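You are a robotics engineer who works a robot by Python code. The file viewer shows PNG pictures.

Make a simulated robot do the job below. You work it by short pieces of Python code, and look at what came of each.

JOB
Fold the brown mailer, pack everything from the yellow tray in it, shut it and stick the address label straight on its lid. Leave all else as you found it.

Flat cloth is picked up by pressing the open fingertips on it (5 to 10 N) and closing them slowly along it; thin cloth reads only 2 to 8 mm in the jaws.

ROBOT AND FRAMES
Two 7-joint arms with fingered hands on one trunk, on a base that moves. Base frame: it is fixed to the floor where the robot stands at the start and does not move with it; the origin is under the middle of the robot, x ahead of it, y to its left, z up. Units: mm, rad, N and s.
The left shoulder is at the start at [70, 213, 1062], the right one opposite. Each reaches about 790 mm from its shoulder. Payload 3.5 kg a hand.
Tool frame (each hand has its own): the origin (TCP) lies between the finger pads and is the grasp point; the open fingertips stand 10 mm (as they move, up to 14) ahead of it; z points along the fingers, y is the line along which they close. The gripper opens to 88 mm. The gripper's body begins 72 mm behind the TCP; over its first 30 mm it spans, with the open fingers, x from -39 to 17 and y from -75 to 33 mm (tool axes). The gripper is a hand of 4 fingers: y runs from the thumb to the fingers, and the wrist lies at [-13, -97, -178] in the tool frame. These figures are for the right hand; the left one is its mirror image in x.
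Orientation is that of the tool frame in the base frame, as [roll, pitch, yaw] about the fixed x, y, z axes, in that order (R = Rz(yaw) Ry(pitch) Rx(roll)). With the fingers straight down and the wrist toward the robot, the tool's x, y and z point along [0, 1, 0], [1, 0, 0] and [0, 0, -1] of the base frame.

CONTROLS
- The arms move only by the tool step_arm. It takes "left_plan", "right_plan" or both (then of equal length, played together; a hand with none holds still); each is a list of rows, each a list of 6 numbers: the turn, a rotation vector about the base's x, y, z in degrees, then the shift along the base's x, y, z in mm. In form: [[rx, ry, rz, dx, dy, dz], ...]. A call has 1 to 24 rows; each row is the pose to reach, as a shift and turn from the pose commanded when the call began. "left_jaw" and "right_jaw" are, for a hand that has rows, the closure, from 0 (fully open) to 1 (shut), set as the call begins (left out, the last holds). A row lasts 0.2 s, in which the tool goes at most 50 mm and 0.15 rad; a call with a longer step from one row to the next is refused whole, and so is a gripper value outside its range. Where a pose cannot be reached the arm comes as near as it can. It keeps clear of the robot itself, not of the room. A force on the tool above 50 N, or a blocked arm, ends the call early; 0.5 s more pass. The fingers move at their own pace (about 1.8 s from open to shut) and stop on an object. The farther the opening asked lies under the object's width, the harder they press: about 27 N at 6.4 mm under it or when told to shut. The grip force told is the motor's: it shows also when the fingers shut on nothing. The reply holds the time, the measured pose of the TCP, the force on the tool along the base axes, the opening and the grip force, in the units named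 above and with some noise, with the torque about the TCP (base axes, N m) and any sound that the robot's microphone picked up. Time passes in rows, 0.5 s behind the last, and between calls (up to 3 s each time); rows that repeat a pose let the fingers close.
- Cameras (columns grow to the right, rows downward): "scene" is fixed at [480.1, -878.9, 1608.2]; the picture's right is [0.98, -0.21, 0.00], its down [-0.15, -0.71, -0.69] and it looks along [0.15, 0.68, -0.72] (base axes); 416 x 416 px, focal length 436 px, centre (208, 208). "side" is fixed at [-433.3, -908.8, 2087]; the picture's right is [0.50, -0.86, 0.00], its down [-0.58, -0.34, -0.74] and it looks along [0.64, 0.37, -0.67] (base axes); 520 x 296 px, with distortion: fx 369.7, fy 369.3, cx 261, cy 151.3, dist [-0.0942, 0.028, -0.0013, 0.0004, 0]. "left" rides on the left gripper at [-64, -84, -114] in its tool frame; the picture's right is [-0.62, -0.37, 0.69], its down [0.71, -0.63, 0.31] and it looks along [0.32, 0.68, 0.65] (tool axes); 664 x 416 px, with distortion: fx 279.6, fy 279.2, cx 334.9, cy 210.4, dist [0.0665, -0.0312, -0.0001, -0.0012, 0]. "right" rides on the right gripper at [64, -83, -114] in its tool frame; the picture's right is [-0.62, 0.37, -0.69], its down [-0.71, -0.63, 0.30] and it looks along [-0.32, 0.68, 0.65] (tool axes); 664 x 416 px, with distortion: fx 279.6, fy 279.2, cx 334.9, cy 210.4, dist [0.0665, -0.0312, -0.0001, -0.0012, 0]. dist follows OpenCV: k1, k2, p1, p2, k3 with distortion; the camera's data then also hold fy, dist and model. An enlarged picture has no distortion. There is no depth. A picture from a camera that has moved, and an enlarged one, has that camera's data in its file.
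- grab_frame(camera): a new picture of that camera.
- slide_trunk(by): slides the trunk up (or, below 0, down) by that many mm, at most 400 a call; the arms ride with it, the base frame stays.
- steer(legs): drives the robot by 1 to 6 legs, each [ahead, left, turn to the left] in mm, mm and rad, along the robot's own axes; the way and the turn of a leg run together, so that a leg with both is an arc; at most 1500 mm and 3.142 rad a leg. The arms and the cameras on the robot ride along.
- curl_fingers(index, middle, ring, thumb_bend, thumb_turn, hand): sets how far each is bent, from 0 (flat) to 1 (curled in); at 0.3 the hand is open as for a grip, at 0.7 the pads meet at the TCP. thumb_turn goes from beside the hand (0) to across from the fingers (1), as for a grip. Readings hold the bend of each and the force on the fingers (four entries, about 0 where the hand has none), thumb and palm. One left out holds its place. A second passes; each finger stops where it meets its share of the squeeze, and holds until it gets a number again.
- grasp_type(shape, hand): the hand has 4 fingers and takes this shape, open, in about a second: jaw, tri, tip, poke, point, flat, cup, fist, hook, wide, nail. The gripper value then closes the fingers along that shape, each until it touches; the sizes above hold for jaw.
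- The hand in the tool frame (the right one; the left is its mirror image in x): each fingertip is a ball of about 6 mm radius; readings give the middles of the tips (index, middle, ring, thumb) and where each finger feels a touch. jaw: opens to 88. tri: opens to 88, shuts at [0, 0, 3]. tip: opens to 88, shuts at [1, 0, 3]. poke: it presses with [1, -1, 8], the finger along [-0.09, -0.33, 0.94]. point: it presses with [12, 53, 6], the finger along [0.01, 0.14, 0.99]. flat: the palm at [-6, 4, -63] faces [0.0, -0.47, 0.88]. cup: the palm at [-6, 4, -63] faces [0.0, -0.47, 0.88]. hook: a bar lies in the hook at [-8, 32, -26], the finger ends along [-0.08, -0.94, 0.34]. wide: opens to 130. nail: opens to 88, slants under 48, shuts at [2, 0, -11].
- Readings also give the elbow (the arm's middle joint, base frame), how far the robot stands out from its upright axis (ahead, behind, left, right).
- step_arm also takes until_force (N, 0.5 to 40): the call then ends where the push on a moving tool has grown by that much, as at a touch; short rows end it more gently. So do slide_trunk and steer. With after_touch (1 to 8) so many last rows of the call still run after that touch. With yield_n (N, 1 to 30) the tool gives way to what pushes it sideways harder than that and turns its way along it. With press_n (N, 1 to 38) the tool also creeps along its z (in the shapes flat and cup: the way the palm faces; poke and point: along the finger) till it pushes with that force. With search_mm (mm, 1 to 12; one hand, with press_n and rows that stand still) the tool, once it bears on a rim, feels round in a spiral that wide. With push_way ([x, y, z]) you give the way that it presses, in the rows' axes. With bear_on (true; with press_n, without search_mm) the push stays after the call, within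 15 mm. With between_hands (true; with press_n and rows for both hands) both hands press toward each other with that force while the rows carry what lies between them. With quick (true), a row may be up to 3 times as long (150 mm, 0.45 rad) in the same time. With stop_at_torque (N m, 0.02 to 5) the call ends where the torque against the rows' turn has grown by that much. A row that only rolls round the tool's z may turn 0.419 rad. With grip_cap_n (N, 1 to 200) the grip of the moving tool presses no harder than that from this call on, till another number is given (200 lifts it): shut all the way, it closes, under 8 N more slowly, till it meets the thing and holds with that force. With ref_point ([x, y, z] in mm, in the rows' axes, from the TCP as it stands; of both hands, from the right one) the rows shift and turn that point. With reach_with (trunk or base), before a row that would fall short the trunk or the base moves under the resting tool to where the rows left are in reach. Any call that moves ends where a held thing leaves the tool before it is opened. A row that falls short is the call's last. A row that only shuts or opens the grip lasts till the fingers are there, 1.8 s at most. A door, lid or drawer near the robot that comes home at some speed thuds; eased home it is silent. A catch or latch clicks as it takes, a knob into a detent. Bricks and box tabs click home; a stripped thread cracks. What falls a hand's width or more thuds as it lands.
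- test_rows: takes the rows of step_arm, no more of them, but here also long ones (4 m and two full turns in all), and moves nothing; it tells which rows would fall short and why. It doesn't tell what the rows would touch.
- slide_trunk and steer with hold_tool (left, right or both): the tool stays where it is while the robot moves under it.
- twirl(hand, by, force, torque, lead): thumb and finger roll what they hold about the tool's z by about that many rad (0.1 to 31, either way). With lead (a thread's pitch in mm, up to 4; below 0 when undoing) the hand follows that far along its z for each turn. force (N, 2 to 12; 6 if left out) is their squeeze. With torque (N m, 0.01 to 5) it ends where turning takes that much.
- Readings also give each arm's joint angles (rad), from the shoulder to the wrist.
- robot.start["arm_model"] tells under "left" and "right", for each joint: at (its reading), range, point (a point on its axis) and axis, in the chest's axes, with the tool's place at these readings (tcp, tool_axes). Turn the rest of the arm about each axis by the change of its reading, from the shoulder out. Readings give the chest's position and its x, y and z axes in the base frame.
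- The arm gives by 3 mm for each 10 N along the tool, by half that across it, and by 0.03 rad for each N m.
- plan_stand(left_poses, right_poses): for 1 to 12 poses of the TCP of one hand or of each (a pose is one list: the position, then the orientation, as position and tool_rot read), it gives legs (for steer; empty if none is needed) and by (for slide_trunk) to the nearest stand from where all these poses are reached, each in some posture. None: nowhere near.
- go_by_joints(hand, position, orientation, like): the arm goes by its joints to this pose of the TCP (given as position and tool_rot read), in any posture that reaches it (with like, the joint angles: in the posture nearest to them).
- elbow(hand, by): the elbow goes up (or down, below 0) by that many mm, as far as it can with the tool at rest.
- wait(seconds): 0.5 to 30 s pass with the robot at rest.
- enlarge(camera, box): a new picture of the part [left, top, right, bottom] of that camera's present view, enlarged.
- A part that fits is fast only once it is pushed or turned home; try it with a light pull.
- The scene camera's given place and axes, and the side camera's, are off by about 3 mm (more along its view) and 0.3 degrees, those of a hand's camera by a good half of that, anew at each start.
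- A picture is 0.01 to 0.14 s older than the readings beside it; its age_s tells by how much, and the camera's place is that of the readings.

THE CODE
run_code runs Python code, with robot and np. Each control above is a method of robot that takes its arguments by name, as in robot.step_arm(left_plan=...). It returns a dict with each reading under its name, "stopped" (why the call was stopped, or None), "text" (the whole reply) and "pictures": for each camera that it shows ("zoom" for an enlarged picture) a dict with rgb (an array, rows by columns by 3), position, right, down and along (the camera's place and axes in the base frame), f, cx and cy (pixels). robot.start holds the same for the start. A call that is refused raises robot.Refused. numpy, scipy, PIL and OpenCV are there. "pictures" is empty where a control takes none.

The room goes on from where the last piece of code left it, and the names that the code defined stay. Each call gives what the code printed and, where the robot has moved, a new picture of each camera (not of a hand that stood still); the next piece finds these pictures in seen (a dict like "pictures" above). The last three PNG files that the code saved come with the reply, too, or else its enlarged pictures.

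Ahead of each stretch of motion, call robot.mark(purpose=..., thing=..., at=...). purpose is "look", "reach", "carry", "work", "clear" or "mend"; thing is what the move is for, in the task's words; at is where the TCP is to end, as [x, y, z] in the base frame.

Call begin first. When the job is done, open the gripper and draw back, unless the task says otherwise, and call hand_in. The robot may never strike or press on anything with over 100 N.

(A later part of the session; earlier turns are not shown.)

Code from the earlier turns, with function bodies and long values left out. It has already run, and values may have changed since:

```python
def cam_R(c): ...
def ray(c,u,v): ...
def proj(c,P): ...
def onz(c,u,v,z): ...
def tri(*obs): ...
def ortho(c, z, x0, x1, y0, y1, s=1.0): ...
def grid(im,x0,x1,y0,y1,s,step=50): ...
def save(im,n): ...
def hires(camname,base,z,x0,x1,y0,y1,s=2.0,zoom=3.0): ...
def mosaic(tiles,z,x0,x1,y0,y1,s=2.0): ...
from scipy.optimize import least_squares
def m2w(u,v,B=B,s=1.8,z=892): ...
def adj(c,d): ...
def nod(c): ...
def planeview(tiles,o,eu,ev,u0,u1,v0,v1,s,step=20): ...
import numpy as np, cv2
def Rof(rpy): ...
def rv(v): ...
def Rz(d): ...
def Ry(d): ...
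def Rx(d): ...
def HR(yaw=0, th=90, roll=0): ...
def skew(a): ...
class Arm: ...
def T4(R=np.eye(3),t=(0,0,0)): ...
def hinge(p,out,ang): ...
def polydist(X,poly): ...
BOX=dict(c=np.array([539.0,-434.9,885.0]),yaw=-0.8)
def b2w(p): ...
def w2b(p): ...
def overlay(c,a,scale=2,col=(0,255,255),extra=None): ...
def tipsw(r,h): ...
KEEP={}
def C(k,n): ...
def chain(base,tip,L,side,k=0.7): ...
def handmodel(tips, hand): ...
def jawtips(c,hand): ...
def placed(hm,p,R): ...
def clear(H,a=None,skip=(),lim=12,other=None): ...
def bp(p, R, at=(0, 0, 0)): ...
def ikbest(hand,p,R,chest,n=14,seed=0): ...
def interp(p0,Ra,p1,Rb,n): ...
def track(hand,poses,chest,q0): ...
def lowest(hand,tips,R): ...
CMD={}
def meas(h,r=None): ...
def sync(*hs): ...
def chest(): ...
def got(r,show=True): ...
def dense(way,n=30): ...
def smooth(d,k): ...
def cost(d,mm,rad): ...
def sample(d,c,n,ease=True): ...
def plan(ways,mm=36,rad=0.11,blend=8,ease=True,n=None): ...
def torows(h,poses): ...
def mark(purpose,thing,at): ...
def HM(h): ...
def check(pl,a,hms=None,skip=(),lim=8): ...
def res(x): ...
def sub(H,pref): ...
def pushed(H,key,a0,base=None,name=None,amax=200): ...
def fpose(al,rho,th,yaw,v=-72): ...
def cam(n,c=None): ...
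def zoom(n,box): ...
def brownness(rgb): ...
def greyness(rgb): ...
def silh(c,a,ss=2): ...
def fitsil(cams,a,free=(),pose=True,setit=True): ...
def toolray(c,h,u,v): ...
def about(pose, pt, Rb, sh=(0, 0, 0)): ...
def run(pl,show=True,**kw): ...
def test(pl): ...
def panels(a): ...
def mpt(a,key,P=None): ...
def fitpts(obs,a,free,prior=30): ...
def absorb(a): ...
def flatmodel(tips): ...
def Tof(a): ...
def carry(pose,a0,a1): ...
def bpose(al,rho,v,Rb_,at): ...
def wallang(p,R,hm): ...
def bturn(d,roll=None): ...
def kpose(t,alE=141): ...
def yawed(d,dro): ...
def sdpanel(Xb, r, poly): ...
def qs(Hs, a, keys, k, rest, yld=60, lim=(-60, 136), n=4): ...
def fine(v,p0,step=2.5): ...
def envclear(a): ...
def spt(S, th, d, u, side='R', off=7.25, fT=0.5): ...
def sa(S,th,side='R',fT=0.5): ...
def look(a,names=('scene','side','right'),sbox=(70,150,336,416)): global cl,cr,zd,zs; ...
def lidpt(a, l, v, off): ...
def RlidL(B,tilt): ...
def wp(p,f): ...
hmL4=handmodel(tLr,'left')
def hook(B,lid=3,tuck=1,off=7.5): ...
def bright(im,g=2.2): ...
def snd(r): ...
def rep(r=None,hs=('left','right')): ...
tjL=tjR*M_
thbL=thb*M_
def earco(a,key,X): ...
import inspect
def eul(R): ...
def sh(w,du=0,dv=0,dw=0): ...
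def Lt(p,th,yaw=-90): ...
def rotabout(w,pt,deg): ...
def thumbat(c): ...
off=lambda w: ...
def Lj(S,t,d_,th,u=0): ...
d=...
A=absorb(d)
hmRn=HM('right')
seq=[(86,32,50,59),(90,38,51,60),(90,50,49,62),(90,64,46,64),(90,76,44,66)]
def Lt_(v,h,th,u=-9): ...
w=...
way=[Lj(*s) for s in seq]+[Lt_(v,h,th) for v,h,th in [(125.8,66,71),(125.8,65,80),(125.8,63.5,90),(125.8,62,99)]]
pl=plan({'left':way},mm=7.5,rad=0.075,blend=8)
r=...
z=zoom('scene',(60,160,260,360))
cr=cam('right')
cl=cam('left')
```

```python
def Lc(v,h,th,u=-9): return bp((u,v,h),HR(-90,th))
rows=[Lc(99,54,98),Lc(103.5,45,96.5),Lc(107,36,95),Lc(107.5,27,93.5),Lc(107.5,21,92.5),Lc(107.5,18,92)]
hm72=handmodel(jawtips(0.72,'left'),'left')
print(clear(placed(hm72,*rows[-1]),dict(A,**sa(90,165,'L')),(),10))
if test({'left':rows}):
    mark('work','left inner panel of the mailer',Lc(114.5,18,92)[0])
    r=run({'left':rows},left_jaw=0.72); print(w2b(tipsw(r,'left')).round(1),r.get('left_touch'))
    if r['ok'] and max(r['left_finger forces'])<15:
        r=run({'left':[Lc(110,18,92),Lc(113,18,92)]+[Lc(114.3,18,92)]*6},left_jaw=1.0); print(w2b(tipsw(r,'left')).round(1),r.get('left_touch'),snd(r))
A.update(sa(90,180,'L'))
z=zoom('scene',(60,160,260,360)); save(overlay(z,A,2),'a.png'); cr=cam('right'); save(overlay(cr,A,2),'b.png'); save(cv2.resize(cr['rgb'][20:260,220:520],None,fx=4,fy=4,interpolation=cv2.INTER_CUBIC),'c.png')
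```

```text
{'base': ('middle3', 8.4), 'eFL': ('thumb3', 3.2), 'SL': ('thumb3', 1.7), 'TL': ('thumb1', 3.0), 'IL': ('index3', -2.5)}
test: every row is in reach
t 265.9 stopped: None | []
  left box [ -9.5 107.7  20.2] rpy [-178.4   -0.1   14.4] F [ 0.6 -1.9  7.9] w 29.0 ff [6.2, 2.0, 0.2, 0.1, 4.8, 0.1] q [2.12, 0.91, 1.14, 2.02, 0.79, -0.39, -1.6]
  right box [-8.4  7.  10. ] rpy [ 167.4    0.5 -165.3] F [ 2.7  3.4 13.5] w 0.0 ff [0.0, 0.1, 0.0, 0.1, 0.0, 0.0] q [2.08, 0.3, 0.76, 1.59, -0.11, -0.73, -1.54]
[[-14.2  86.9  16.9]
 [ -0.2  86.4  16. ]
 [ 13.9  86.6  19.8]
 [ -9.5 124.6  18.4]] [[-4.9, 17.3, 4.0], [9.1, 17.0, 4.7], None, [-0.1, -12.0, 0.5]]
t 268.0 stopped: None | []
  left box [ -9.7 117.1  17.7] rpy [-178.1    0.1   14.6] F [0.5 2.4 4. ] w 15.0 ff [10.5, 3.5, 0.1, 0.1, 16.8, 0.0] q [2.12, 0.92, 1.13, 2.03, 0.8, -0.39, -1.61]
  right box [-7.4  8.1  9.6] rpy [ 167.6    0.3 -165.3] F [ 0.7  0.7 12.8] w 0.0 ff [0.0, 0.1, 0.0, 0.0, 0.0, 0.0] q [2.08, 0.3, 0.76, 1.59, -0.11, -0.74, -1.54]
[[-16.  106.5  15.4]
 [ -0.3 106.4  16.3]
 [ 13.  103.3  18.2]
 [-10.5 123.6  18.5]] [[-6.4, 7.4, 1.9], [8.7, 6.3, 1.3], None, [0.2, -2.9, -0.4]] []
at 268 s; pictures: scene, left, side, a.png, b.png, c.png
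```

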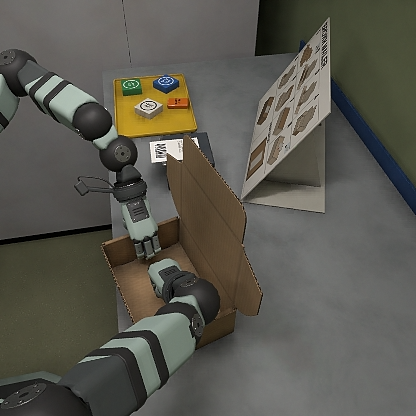

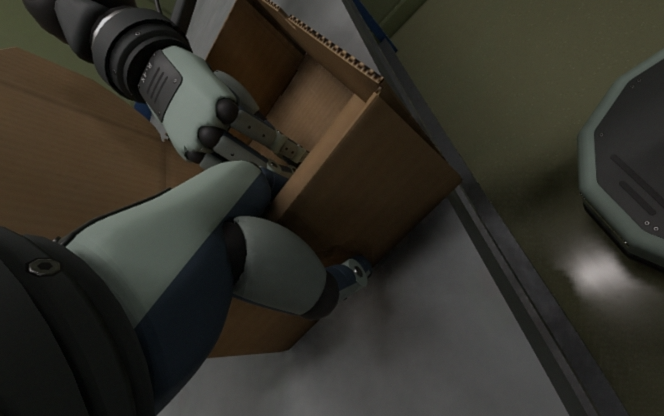

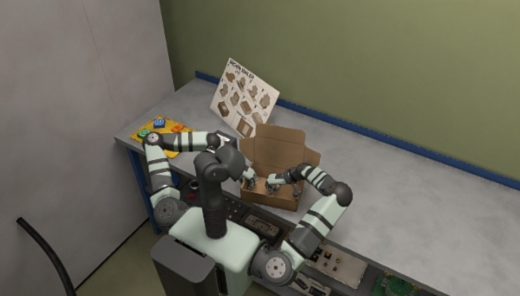

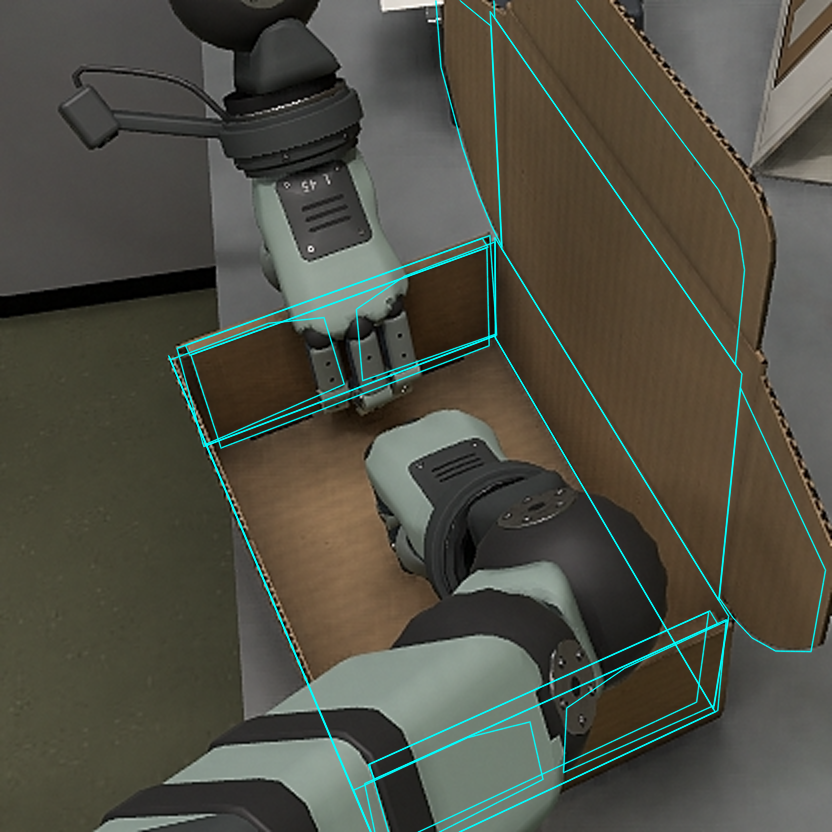

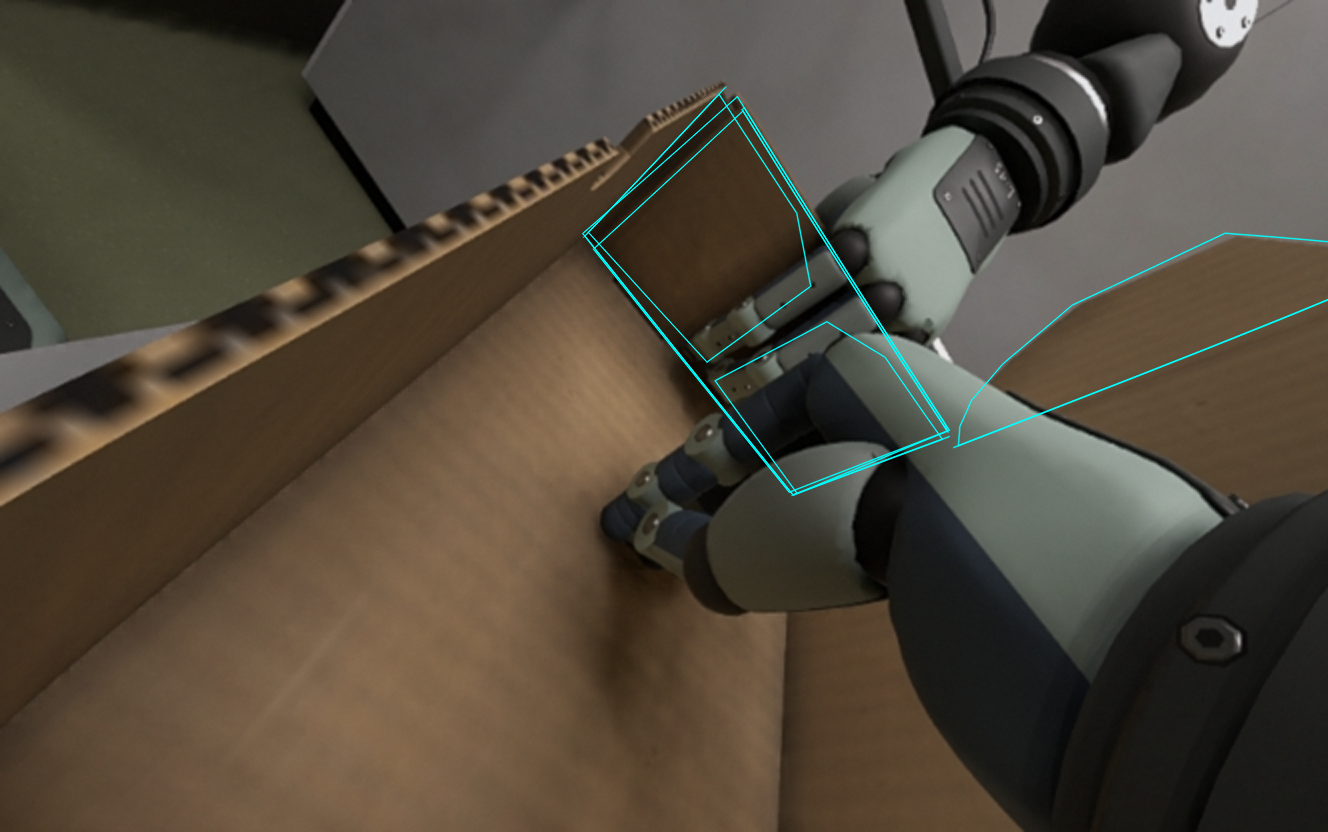

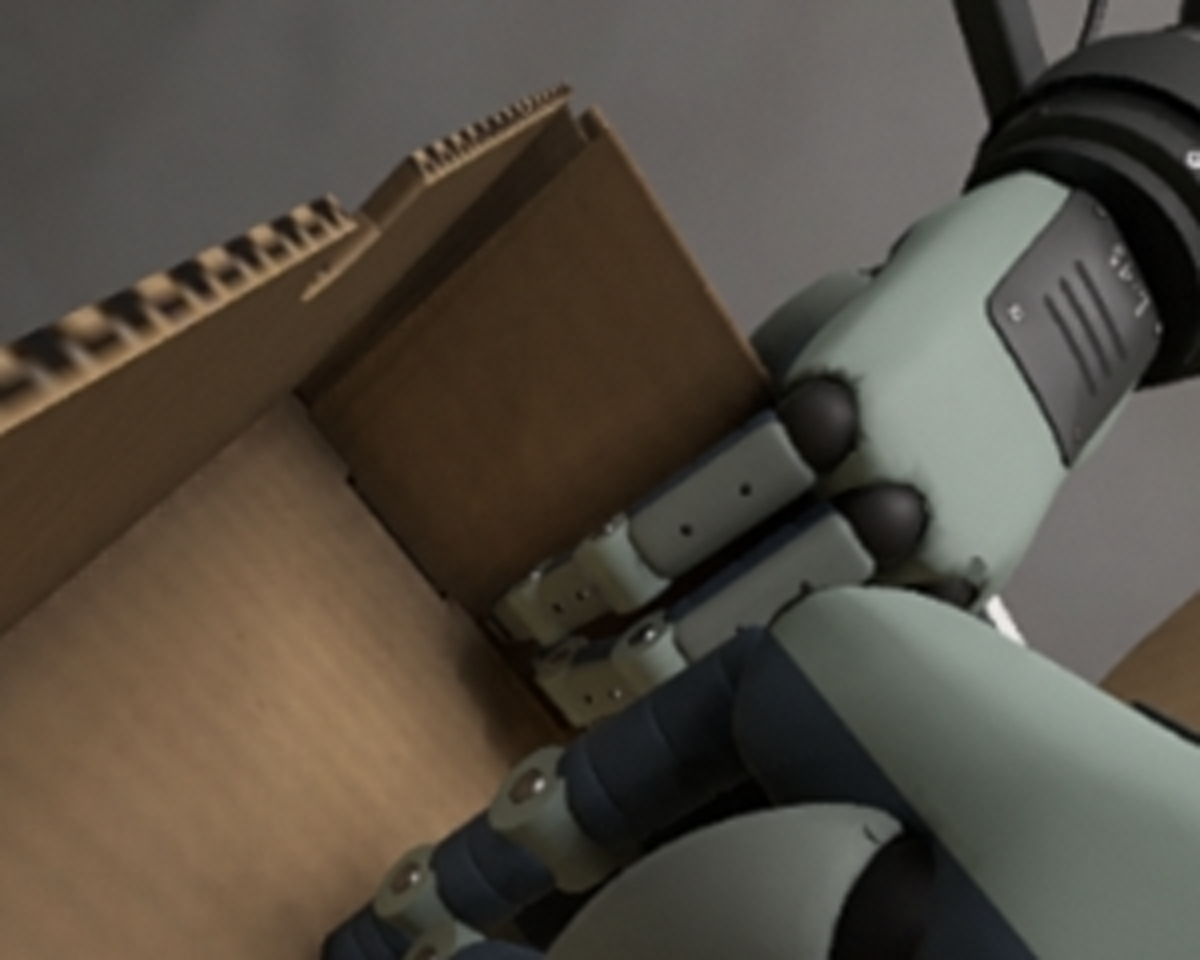

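```python
mark('work','tabs of the left inner panel',CMD['left'][0])
r=got(robot.step_arm(left_plan=[[0]*6]*7,press_n=28,push_way=[0,0,-1])); sync('left')
print(snd(r),w2b(tipsw(r,'left')).round(1),r.get('left_touch'))
cr=cam('right'); save(cv2.resize(cr['rgb'][20:260,220:520],None,fx=4,fy=4,interpolation=cv2.INTER_CUBIC),'c.png')
```

```text
t 269.6 stopped: None | ['heard: click, click']
  left box [-10.2 115.1  14.4] rpy [-178.7   -0.5   14.3] F [-1.7  6.2 27.5] w 12.1 ff [14.8, 6.1, 1.9, 0.0, 29.0, 0.0] q [2.11, 0.92, 1.12, 2.02, 0.78, -0.38, -1.62]
  right box [-7.6  8.   9.6] rpy [ 167.5    0.5 -165.5] F [ 3.7  1.1 11.8] w 0.0 ff [0.1, 0.1, 0.0, 0.0, 0.0, 0.0] q [2.08, 0.3, 0.76, 1.58, -0.11, -0.74, -1.54]
['heard: click, click'] [[-14.5 106.9  12.2]
 [ -0.3 105.6  13.6]
 [ 12.7 104.8  14.7]
 [ -9.9 122.5  14.2]] [[-3.9, 6.0, 2.5], [8.9, 5.5, 0.3], [23.1, 6.1, -1.1], [0.3, -4.1, 0.8]]
at 270 s; pictures: scene, left, side, c.png
```

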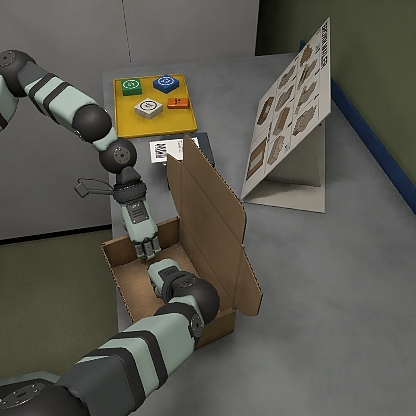

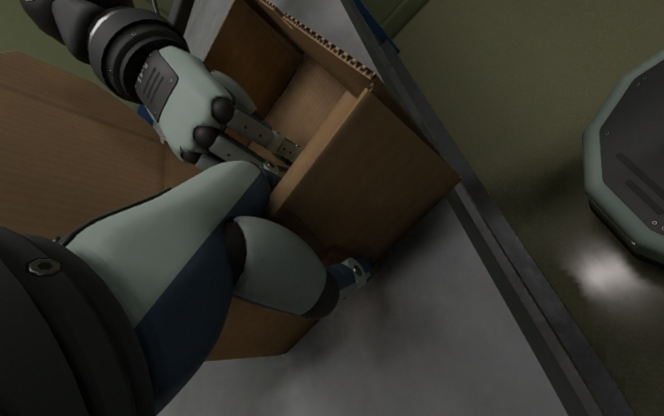

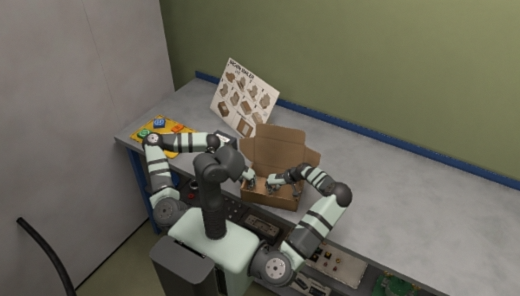

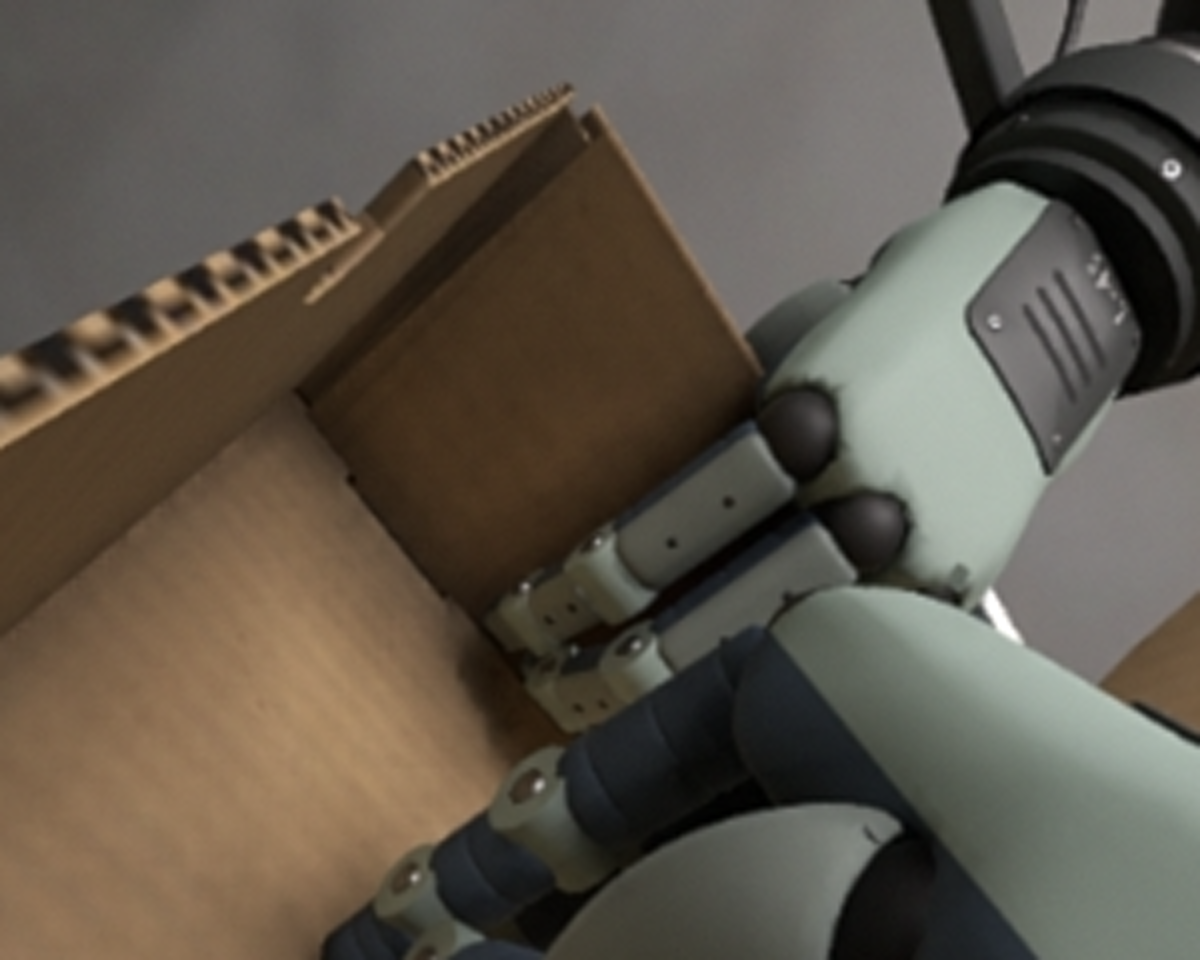

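```python
zt=zoom('scene',(108,68,208,146)); save(cv2.resize(zt['rgb'],None,fx=3,fy=3,interpolation=cv2.INTER_CUBIC),'a.png')
zu=zoom('side',(125,110,205,162)); save(cv2.resize(zu['rgb'],None,fx=2.5,fy=2.5,interpolation=cv2.INTER_CUBIC),'b.png')
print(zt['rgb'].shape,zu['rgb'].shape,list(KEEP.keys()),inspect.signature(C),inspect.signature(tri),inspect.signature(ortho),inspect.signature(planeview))
lt=C('left_tray','left'); print(lt['rgb'].shape,lt['position']); save(cv2.resize(lt['rgb'],None,fx=2,fy=2,interpolation=cv2.INTER_CUBIC),'c.png')
```

```text
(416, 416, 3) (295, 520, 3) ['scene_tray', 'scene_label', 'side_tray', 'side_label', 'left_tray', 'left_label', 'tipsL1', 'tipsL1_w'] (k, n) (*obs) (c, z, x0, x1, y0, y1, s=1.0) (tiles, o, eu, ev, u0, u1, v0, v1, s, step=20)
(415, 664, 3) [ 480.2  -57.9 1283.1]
at 270 s; pictures: a.png, b.png, c.png
```

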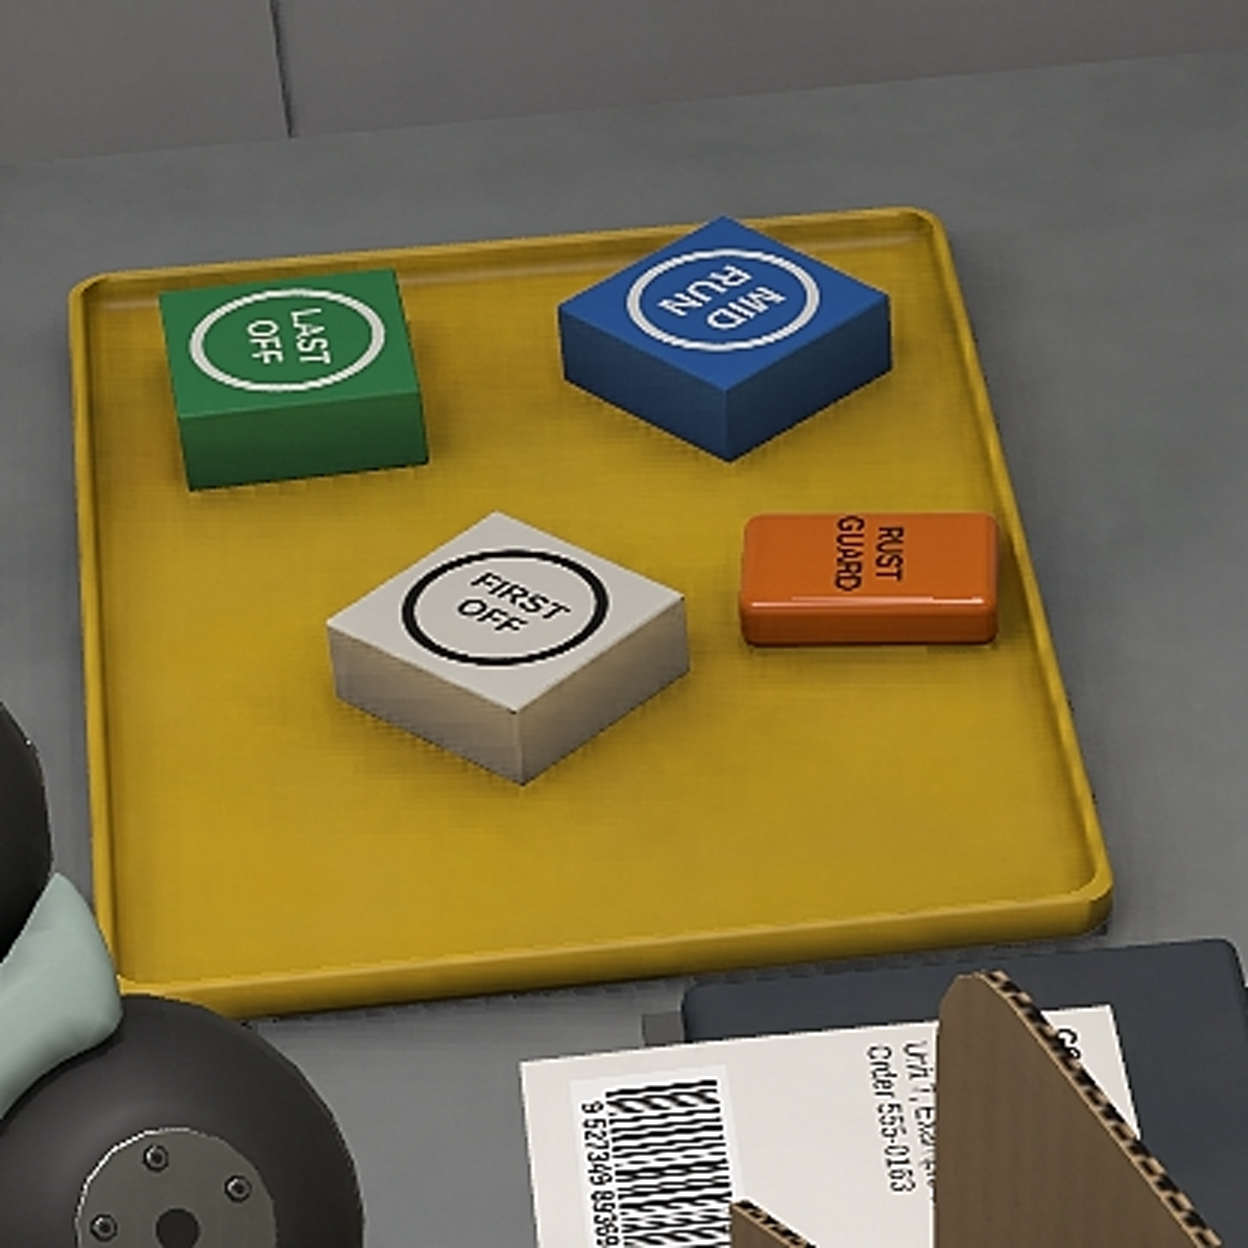

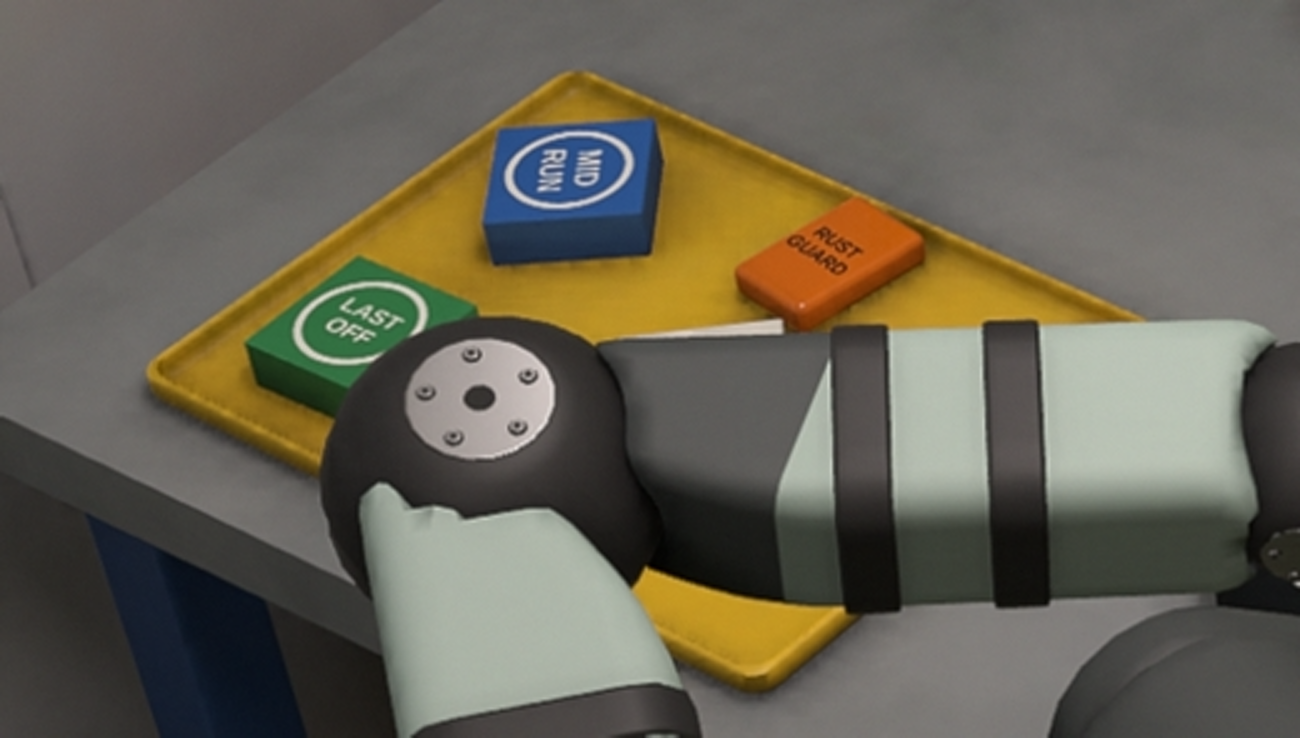

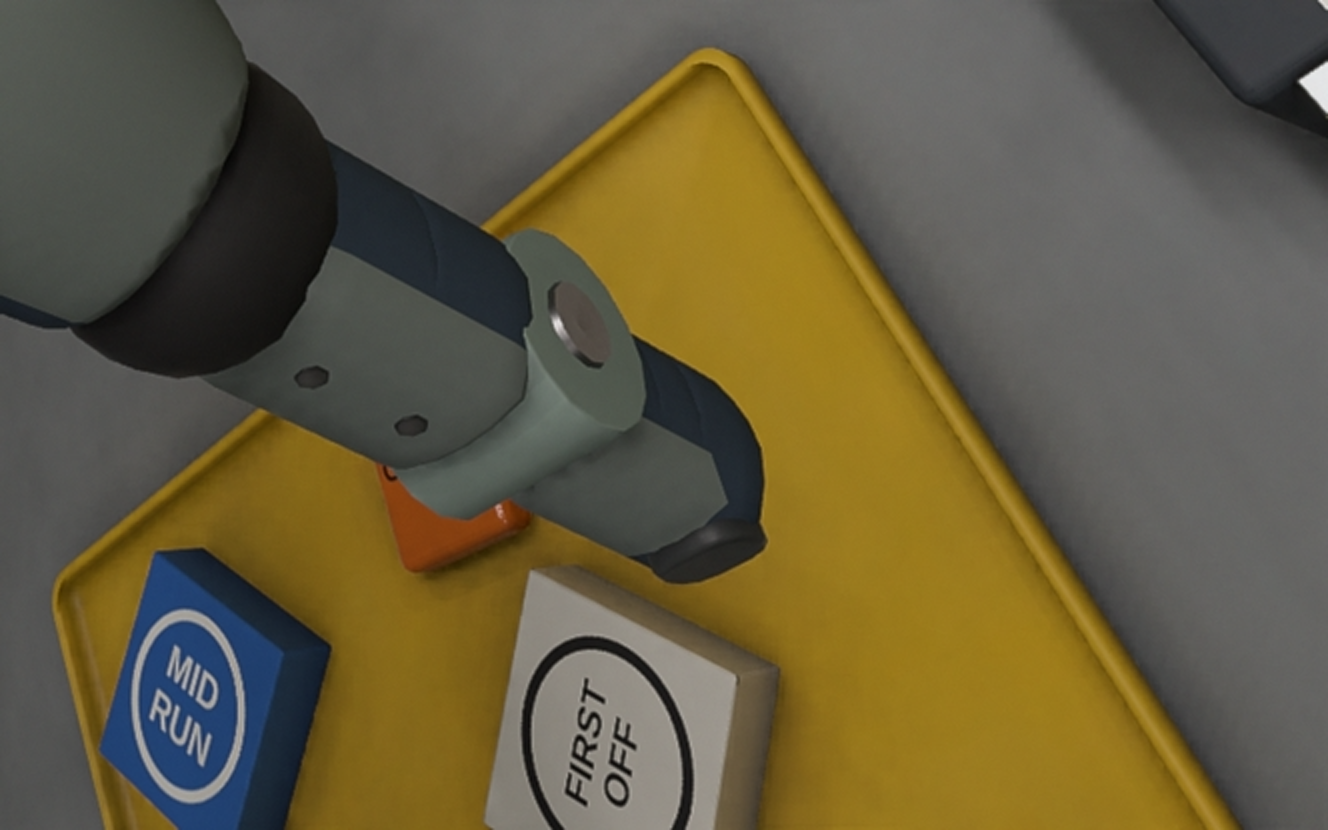

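```python
def cub(p,k,top):
    x,y,yaw,sx,sy,z0,h=p; s=[(1,1),(-1,1),(-1,-1),(1,-1)][k]
    return np.array([x,y,z0+h*top])+Rz(yaw)@np.array([s[0]*sx/2,s[1]*sy/2,0])
def fitcub(obs,p0,z0=None):
    def f(p):
        r=[]
        for c,s,uv,k,top in obs:
            W=cub(p,k,top); r+=list((proj(c,W)[0]-((np.array(uv)+0.5)/s-0.5))*((W-c['position'])@c['along'])/c['f'])
        return np.r_[r,0 if z0 is None else (p[5]-z0)*3]
    so=least_squares(f,p0); print(so.x.round(1),'res',np.abs(so.fun).max().round(1)); return so.x
IT={}
# yaw -45: corner0 -> +x, 1 -> +y, 2 -> -x, 3 -> -y
ob=[(zt,3,(890,293),0,1),(zt,3,(722,216),1,1),(zt,3,(560,310),2,1),(zt,3,(726,391),3,1),(zt,3,(729,462),3,0),(zt,3,(564,378),2,0),(zt,3,(891,368),0,0),
    (zu,2.5,(655,119),0,1),(zu,2.5,(499,127),1,1),(zu,2.5,(483,226),2,1),(zu,2.5,(645,215),3,1),(zu,2.5,(494,264),2,0),(zu,2.5,(652,254),3,0),
    (lt,2,(154,551),0,1),(lt,2,(286,654),3,1),(lt,2,(100,749),1,1),(lt,2,(203,549),0,0),(lt,2,(331,648),3,0)]
IT['blue']=fitcub(ob,[620,330,-45,58,58,882,22])
ow=[(zt,3,(684,597),0,1),(zt,3,(497,512),1,1),(zt,3,(326,622),2,1),(zt,3,(516,711),3,1),(zt,3,(523,785),3,0),(zt,3,(335,697),2,0),(zt,3,(689,668),0,0),
    (lt,2,(532,571),0,1),(lt,2,(738,678),3,1),(lt,2,(486,822),1,1),(lt,2,(778,668),3,0),(lt,2,(575,566),0,0),(zu,2.5,(781,320),0,1)]
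IT['white']=fitcub(ow,[550,200,-45,58,58,882,22])
og=[(zt,3,(395,269),0,1),(zt,3,(160,293),1,1),(zt,3,(178,418),2,1),(zt,3,(420,391),3,1),(zt,3,(189,491),2,0),(zt,3,(428,463),3,0),
    (zu,2.5,(360,257),0,1),(zu,2.5,(248,343),1,1),(zu,2.5,(474,307),3,1),(zu,2.5,(256,384),1,0)]
IT['green']=fitcub(og,[500,330,0,58,58,882,22])
z0=np.mean([IT[k][5] for k in IT])
oo=[(zt,3,(994,511),0,1),(zt,3,(742,513),1,1),(zt,3,(739,606),2,1),(zt,3,(1000,605),3,1),(zt,3,(743,648),2,0),(zt,3,(999,646),3,0),
    (zu,2.5,(858,195),0,1),(zu,2.5,(733,272),1,1),(zu,2.5,(802,312),2,1),(zu,2.5,(926,236),3,1)]
IT['orange']=fitcub(oo,[630,220,-8,60,40,882,14],z0)
for uv in [(75,272),(930,205),(1115,895),(115,1000)]: print('tray rim',onz(zt,(uv[0]+.5)/3-.5,(uv[1]+.5)/3-.5,891).round(0))
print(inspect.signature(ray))
```

```text
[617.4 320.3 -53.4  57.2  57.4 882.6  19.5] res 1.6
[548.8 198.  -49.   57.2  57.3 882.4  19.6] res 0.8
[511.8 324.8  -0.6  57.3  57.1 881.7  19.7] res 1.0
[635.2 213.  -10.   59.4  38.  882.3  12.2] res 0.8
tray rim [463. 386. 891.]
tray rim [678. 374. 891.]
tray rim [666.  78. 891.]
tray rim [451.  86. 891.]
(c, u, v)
at 270 s; pictures: none, as the robot has not moved
```

```python
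def reach(hand,w,ch,n=5):
    q=ikbest(hand,*w,np.array(ch,float),n=n); return round(q[0][0],2) if q else None
picks={'blue':(36.6,),'white':(41,-49),'green':(-0.6,89.4),'orange':(80,-100)}
for bx,by in ((33,-300),(33,-250),(33,-200),(0,-200),(60,-280)):
    ch=(bx,by,1062); o={}
    for k,hs in picks.items():
        p=np.r_[IT[k][:2],894]
        o[k]=[[reach('left',(p+[0,0,dz],HR(h,88)),ch,3) for dz in (0,100)] for h in hs]
    o['box0']=[reach('left',(np.array([545,-390+v,894.]),HR(0,88)),ch,3) for v in (-61,61)]
    o['box-90']=[reach('left',(np.array([535+u,-390+v,894.]),HR(-90,88)),ch,3) for u,v in ((28,-42),(-32,42))]
    print(bx,by,o)
```

```text
33 -300 {'blue': [[np.float64(0.81), np.float64(0.69)]], 'white': [[np.float64(0.35), np.float64(0.18)], [np.float64(0.62), np.float64(0.45)]], 'green': [[np.float64(0.4), np.float64(0.34)], [np.float64(0.56), np.float64(0.46)]], 'orange': [[np.float64(0.56), np.float64(0.51)], [None, None]], 'box0': [np.float64(0.07), np.float64(0.17)], 'box-90': [np.float64(0.25), np.float64(0.51)]}
33 -250 {'blue': [[np.float64(0.68), np.float64(0.54)]], 'white': [[np.float64(0.37), np.float64(0.17)], [np.float64(0.49), np.float64(0.32)]], 'green': [[np.float64(0.22), np.float64(0.16)], [np.float64(0.51), np.float64(0.41)]], 'orange': [[np.float64(0.51), np.float64(0.43)], [None, None]], 'box0': [None, np.float64(0.08)], 'box-90': [np.float64(0.11), np.float64(0.39)]}
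33 -200 {'blue': [[np.float64(0.61), np.float64(0.45)]], 'white': [[np.float64(0.39), np.float64(0.18)], [np.float64(0.43), np.float64(0.25)]], 'green': [[np.float64(0.12), np.float64(0.08)], [np.float64(0.47), np.float64(0.37)]], 'orange': [[np.float64(0.46), np.float64(0.39)], [None, None]], 'box0': [None, np.float64(0.13)], 'box-90': [None, np.float64(0.26)]}
0 -200 {'blue': [[np.float64(0.75), np.float64(0.6)]], 'white': [[np.float64(0.48), np.float64(0.29)], [np.float64(0.58), np.float64(0.41)]], 'green': [[np.float64(0.23), np.float64(0.11)], [np.float64(0.48), np.float64(0.38)]], 'orange': [[np.float64(0.47), np.float64(0.41)], [None, None]], 'box0': [None, np.float64(0.08)], 'box-90': [None, np.float64(0.24)]}
60 -280 {'blue': [[np.float64(0.61), np.float64(0.47)]], 'white': [[np.float64(0.26), np.float64(0.07)], [np.float64(0.4), np.float64(0.25)]], 'green': [[np.float64(0.18), np.float64(0.19)], [np.float64(0.52), np.float64(0.39)]], 'orange': [[np.float64(0.53), np.float64(0.46)], [None, None]], 'box0': [np.float64(0.03), np.float64(0.12)], 'box-90': [np.float64(0.22), np.float64(0.49)]}
at 270 s; pictures: none, as the robot has not moved
```

```python
A.update(F=86,B=87,lid=0)
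sync('right'); p0,R0r=CMD['right']
parkR=(np.array([440,-730,1080.]),HR(35,55))
plR=plan({'right':[(p0+[0,0,50],R0r),(p0+[0,-8,115],R0r),(np.array([470,-570,1050.]),HR(75,70)),parkR]},mm=30,rad=0.11,blend=10)
check(plR,A,hms={'right':HM('right')},skip=('base','table'),lim=10)
if test(plR):
    mark('clear','floor of the mailer',parkR[0])
    r=run(plR); sync('right')
    print(r['left_ft_force'])
pL,RLm=meas('left'); print(pL,eul(RLm),BOX)
```

```text
right 16 rows; ik err 0.0 margin 0.07 q end [ 2.7  1.8  1.2  2.3  1.  -0.3 -1.3]
test: every row is in reach
t 273.3 stopped: None | []
  left box [ -9.8 113.8  13.4] rpy [-178.5   -0.5   14.5] F [-1.1  7.3 26.8] w 11.5 ff [14.5, 5.6, 1.7, 0.0, 28.7, 0.1] q [2.11, 0.92, 1.12, 2.02, 0.77, -0.38, -1.62]
  right box [-144.7 -287.8  194.6] rpy [145.   -0.3 125.2] F [ 0.5 -0.2  0.4] w 0.0 ff [0.0, 0.0, 0.0, 0.0, 0.0, 0.1] q [2.75, 1.78, 1.22, 2.29, 1.02, -0.29, -1.3]
[-2.9, 6.8, 26.8]
[ 468.6 -313.3  894.4] [-179.   -1.   14.] {'c': array([ 506.4, -421.1,  881. ]), 'yaw': np.float64(14.368723910351815)}
at 273 s; pictures: scene, right, side
```

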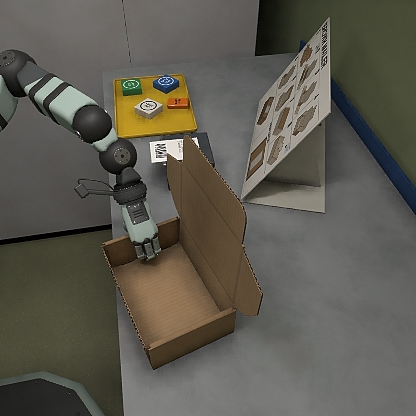

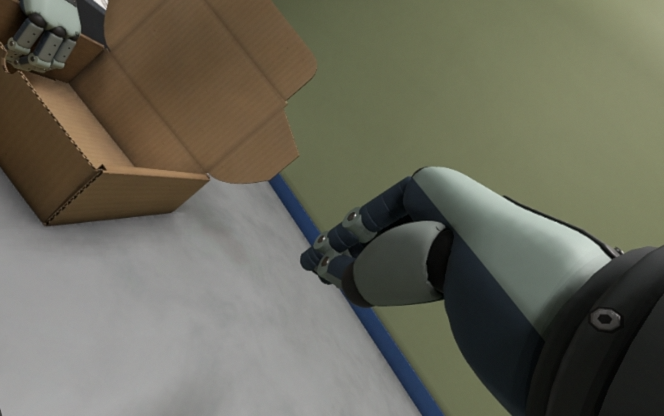

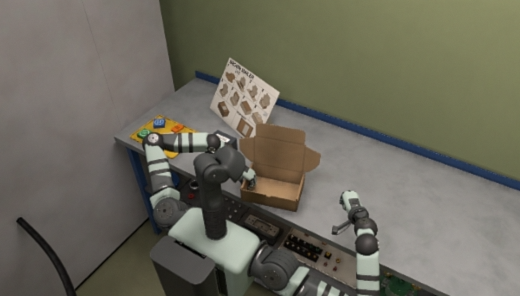

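```python
sync('left'); pL,RLm=CMD['left']
tgt=(np.array([520.5,-291.5,pL[2]]),Rz(-14.4)@RLm)
rows=[(pL,RLm)]*2+plan({'left':[tgt]},n=8,blend=0)['left']
if test({'left':rows}):
    mark('carry','folded mailer, fully onto the table',tgt[0])
    r=run({'left':rows},press_n=2,push_way=[0,0,-1])
BOX['c']=np.array([530,-405,881.]); BOX['yaw']=0.
look(A,('scene','side','right'))
```

```text
test: every row is in reach
t 275.6 stopped: None | []
  left box [ 43.6 122.6  14.9] rpy [-177.7    0.2   -0.1] F [-1.6  0.2  4.6] w 10.1 ff [14.9, 5.7, 1.5, 0.0, 21.7, 0.0] q [2.1, 0.76, 1.02, 1.66, 0.78, -0.71, -2.0]
  right box [-142.4 -288.4  195.3] rpy [145.1  -0.5 125.3] F [-0.3 -0.1  0.5] w 0.0 ff [0.0, 0.0, 0.0, 0.1, 0.0, 0.0] q [2.75, 1.78, 1.22, 2.29, 1.03, -0.29, -1.3]
at 276 s; pictures: scene, left, side, a.png, b.png, c.png
```

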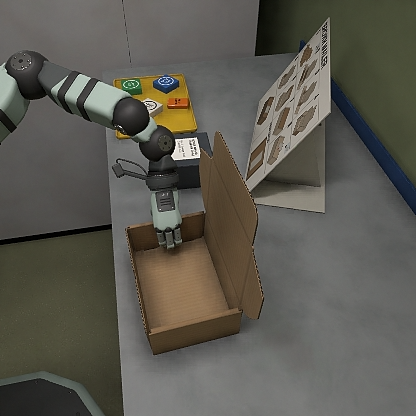

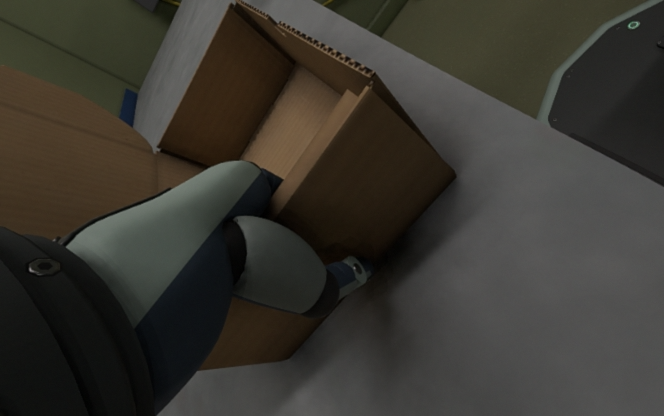

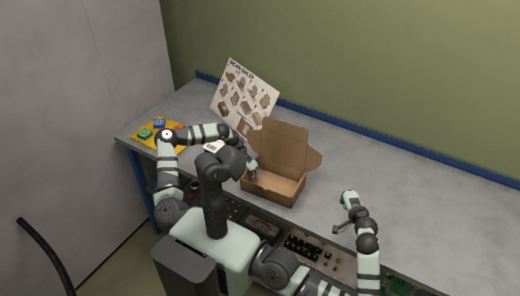

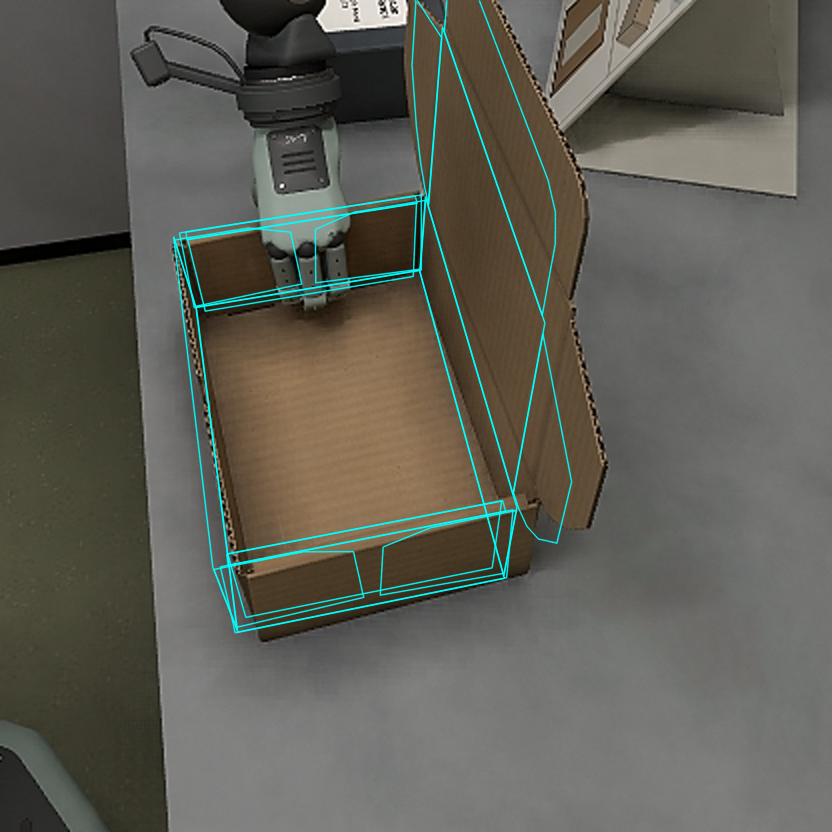

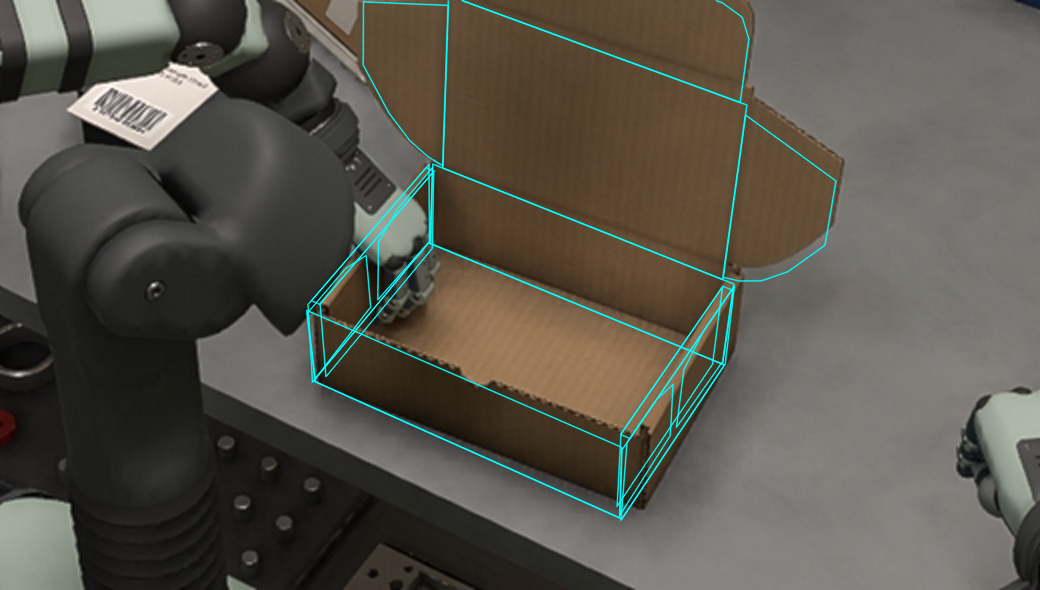

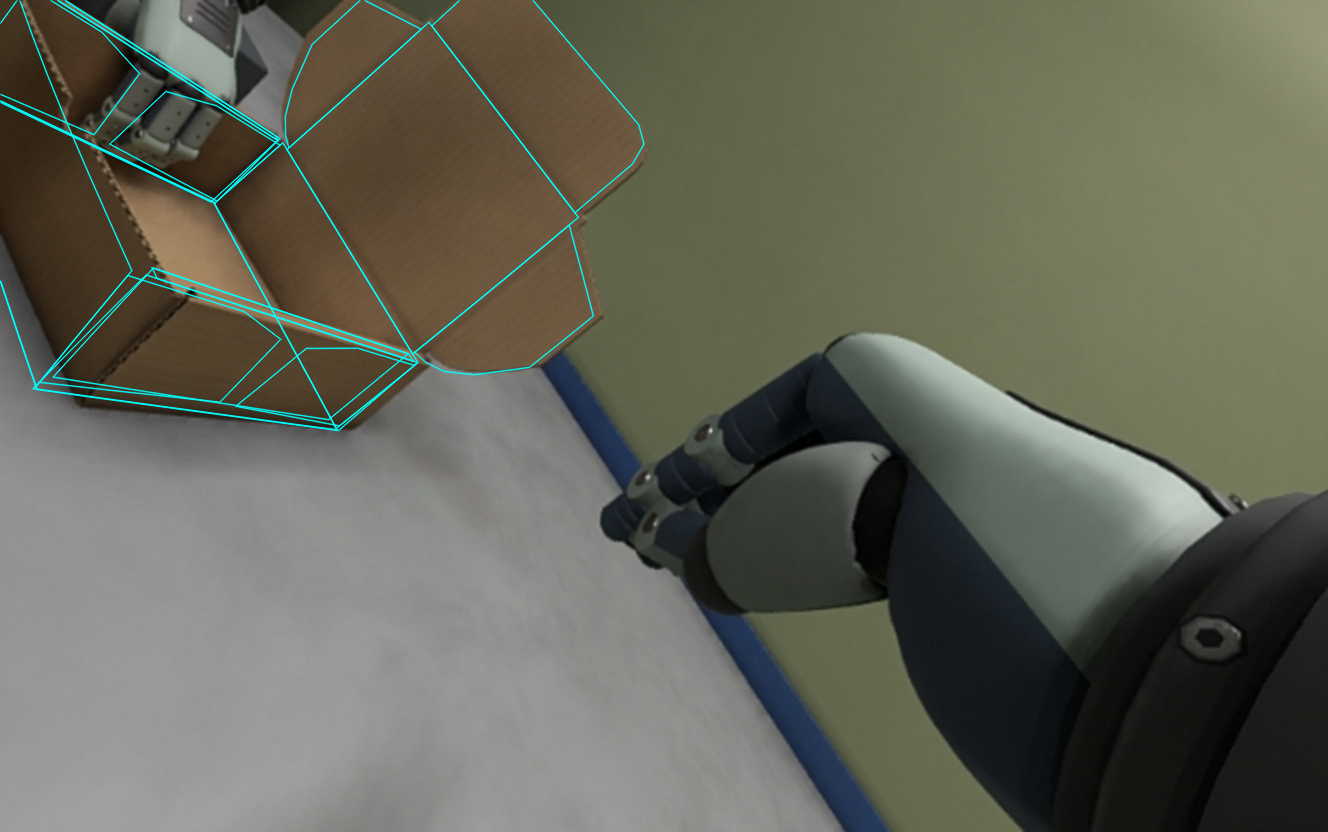

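```python
sync('left'); pL,RLm=CMD['left']
mark('clear','left wall of the mailer',pL+[0,0,125])
r=got(robot.step_arm(left_plan=[[0,0,0,0,0,z] for z in (1,1,8,28,58,90,115,128)],left_jaw=0.18)); sync('left')
if r['stopped'] is None and r['left_position'][2]>1005:
    mark('reach','things in the yellow tray',CMD['left'][0]+[0,135,0])
    r=got(robot.steer(legs=[[0,135,0]])); sync()
    print(r['robot x, y, heading'],r['chest position'])
look(A,('scene','side','left'))
```

```text
t 278.3 stopped: None | []
  left box [-10.7 114.7 142.3] rpy [-177.6    0.1    0.1] F [-0.6  0.   0.1] w 72.8 ff [0.0, 0.0, 0.1, 0.0, 0.1, 0.0] q [2.36, 0.67, 1.03, 1.5, 0.96, -0.99, -1.99]
  right box [ -89.7 -330.6  195.1] rpy [145.2  -0.3 125.2] F [-0.5  0.2  0.7] w 0.0 ff [0.0, 0.0, 0.0, 0.1, 0.0, 0.1] q [2.75, 1.78, 1.22, 2.29, 1.03, -0.3, -1.3]
t 280.1 stopped: None | []
  left box [-11.9 248.7 142.1] rpy [-177.8    0.     0.1] F [ 0.3 -0.6  0.2] w 72.8 ff [0.0, 0.0, 0.0, 0.0, 0.0, 0.1] q [2.36, 0.67, 1.03, 1.5, 0.96, -0.99, -1.99]
  right box [ -88.4 -198.3  194.7] rpy [145.2  -0.3 125.6] F [-0.5 -0.2  0.4] w 0.0 ff [0.0, 0.0, 0.0, 0.0, 0.1, 0.0] q [2.75, 1.77, 1.23, 2.29, 1.03, -0.3, -1.29]
[35.2, -318.8, -0.003] [36.4, -319.7, 1059.7]
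at 280 s; pictures: scene, right, left, side, a.png, b.png, c.png
```

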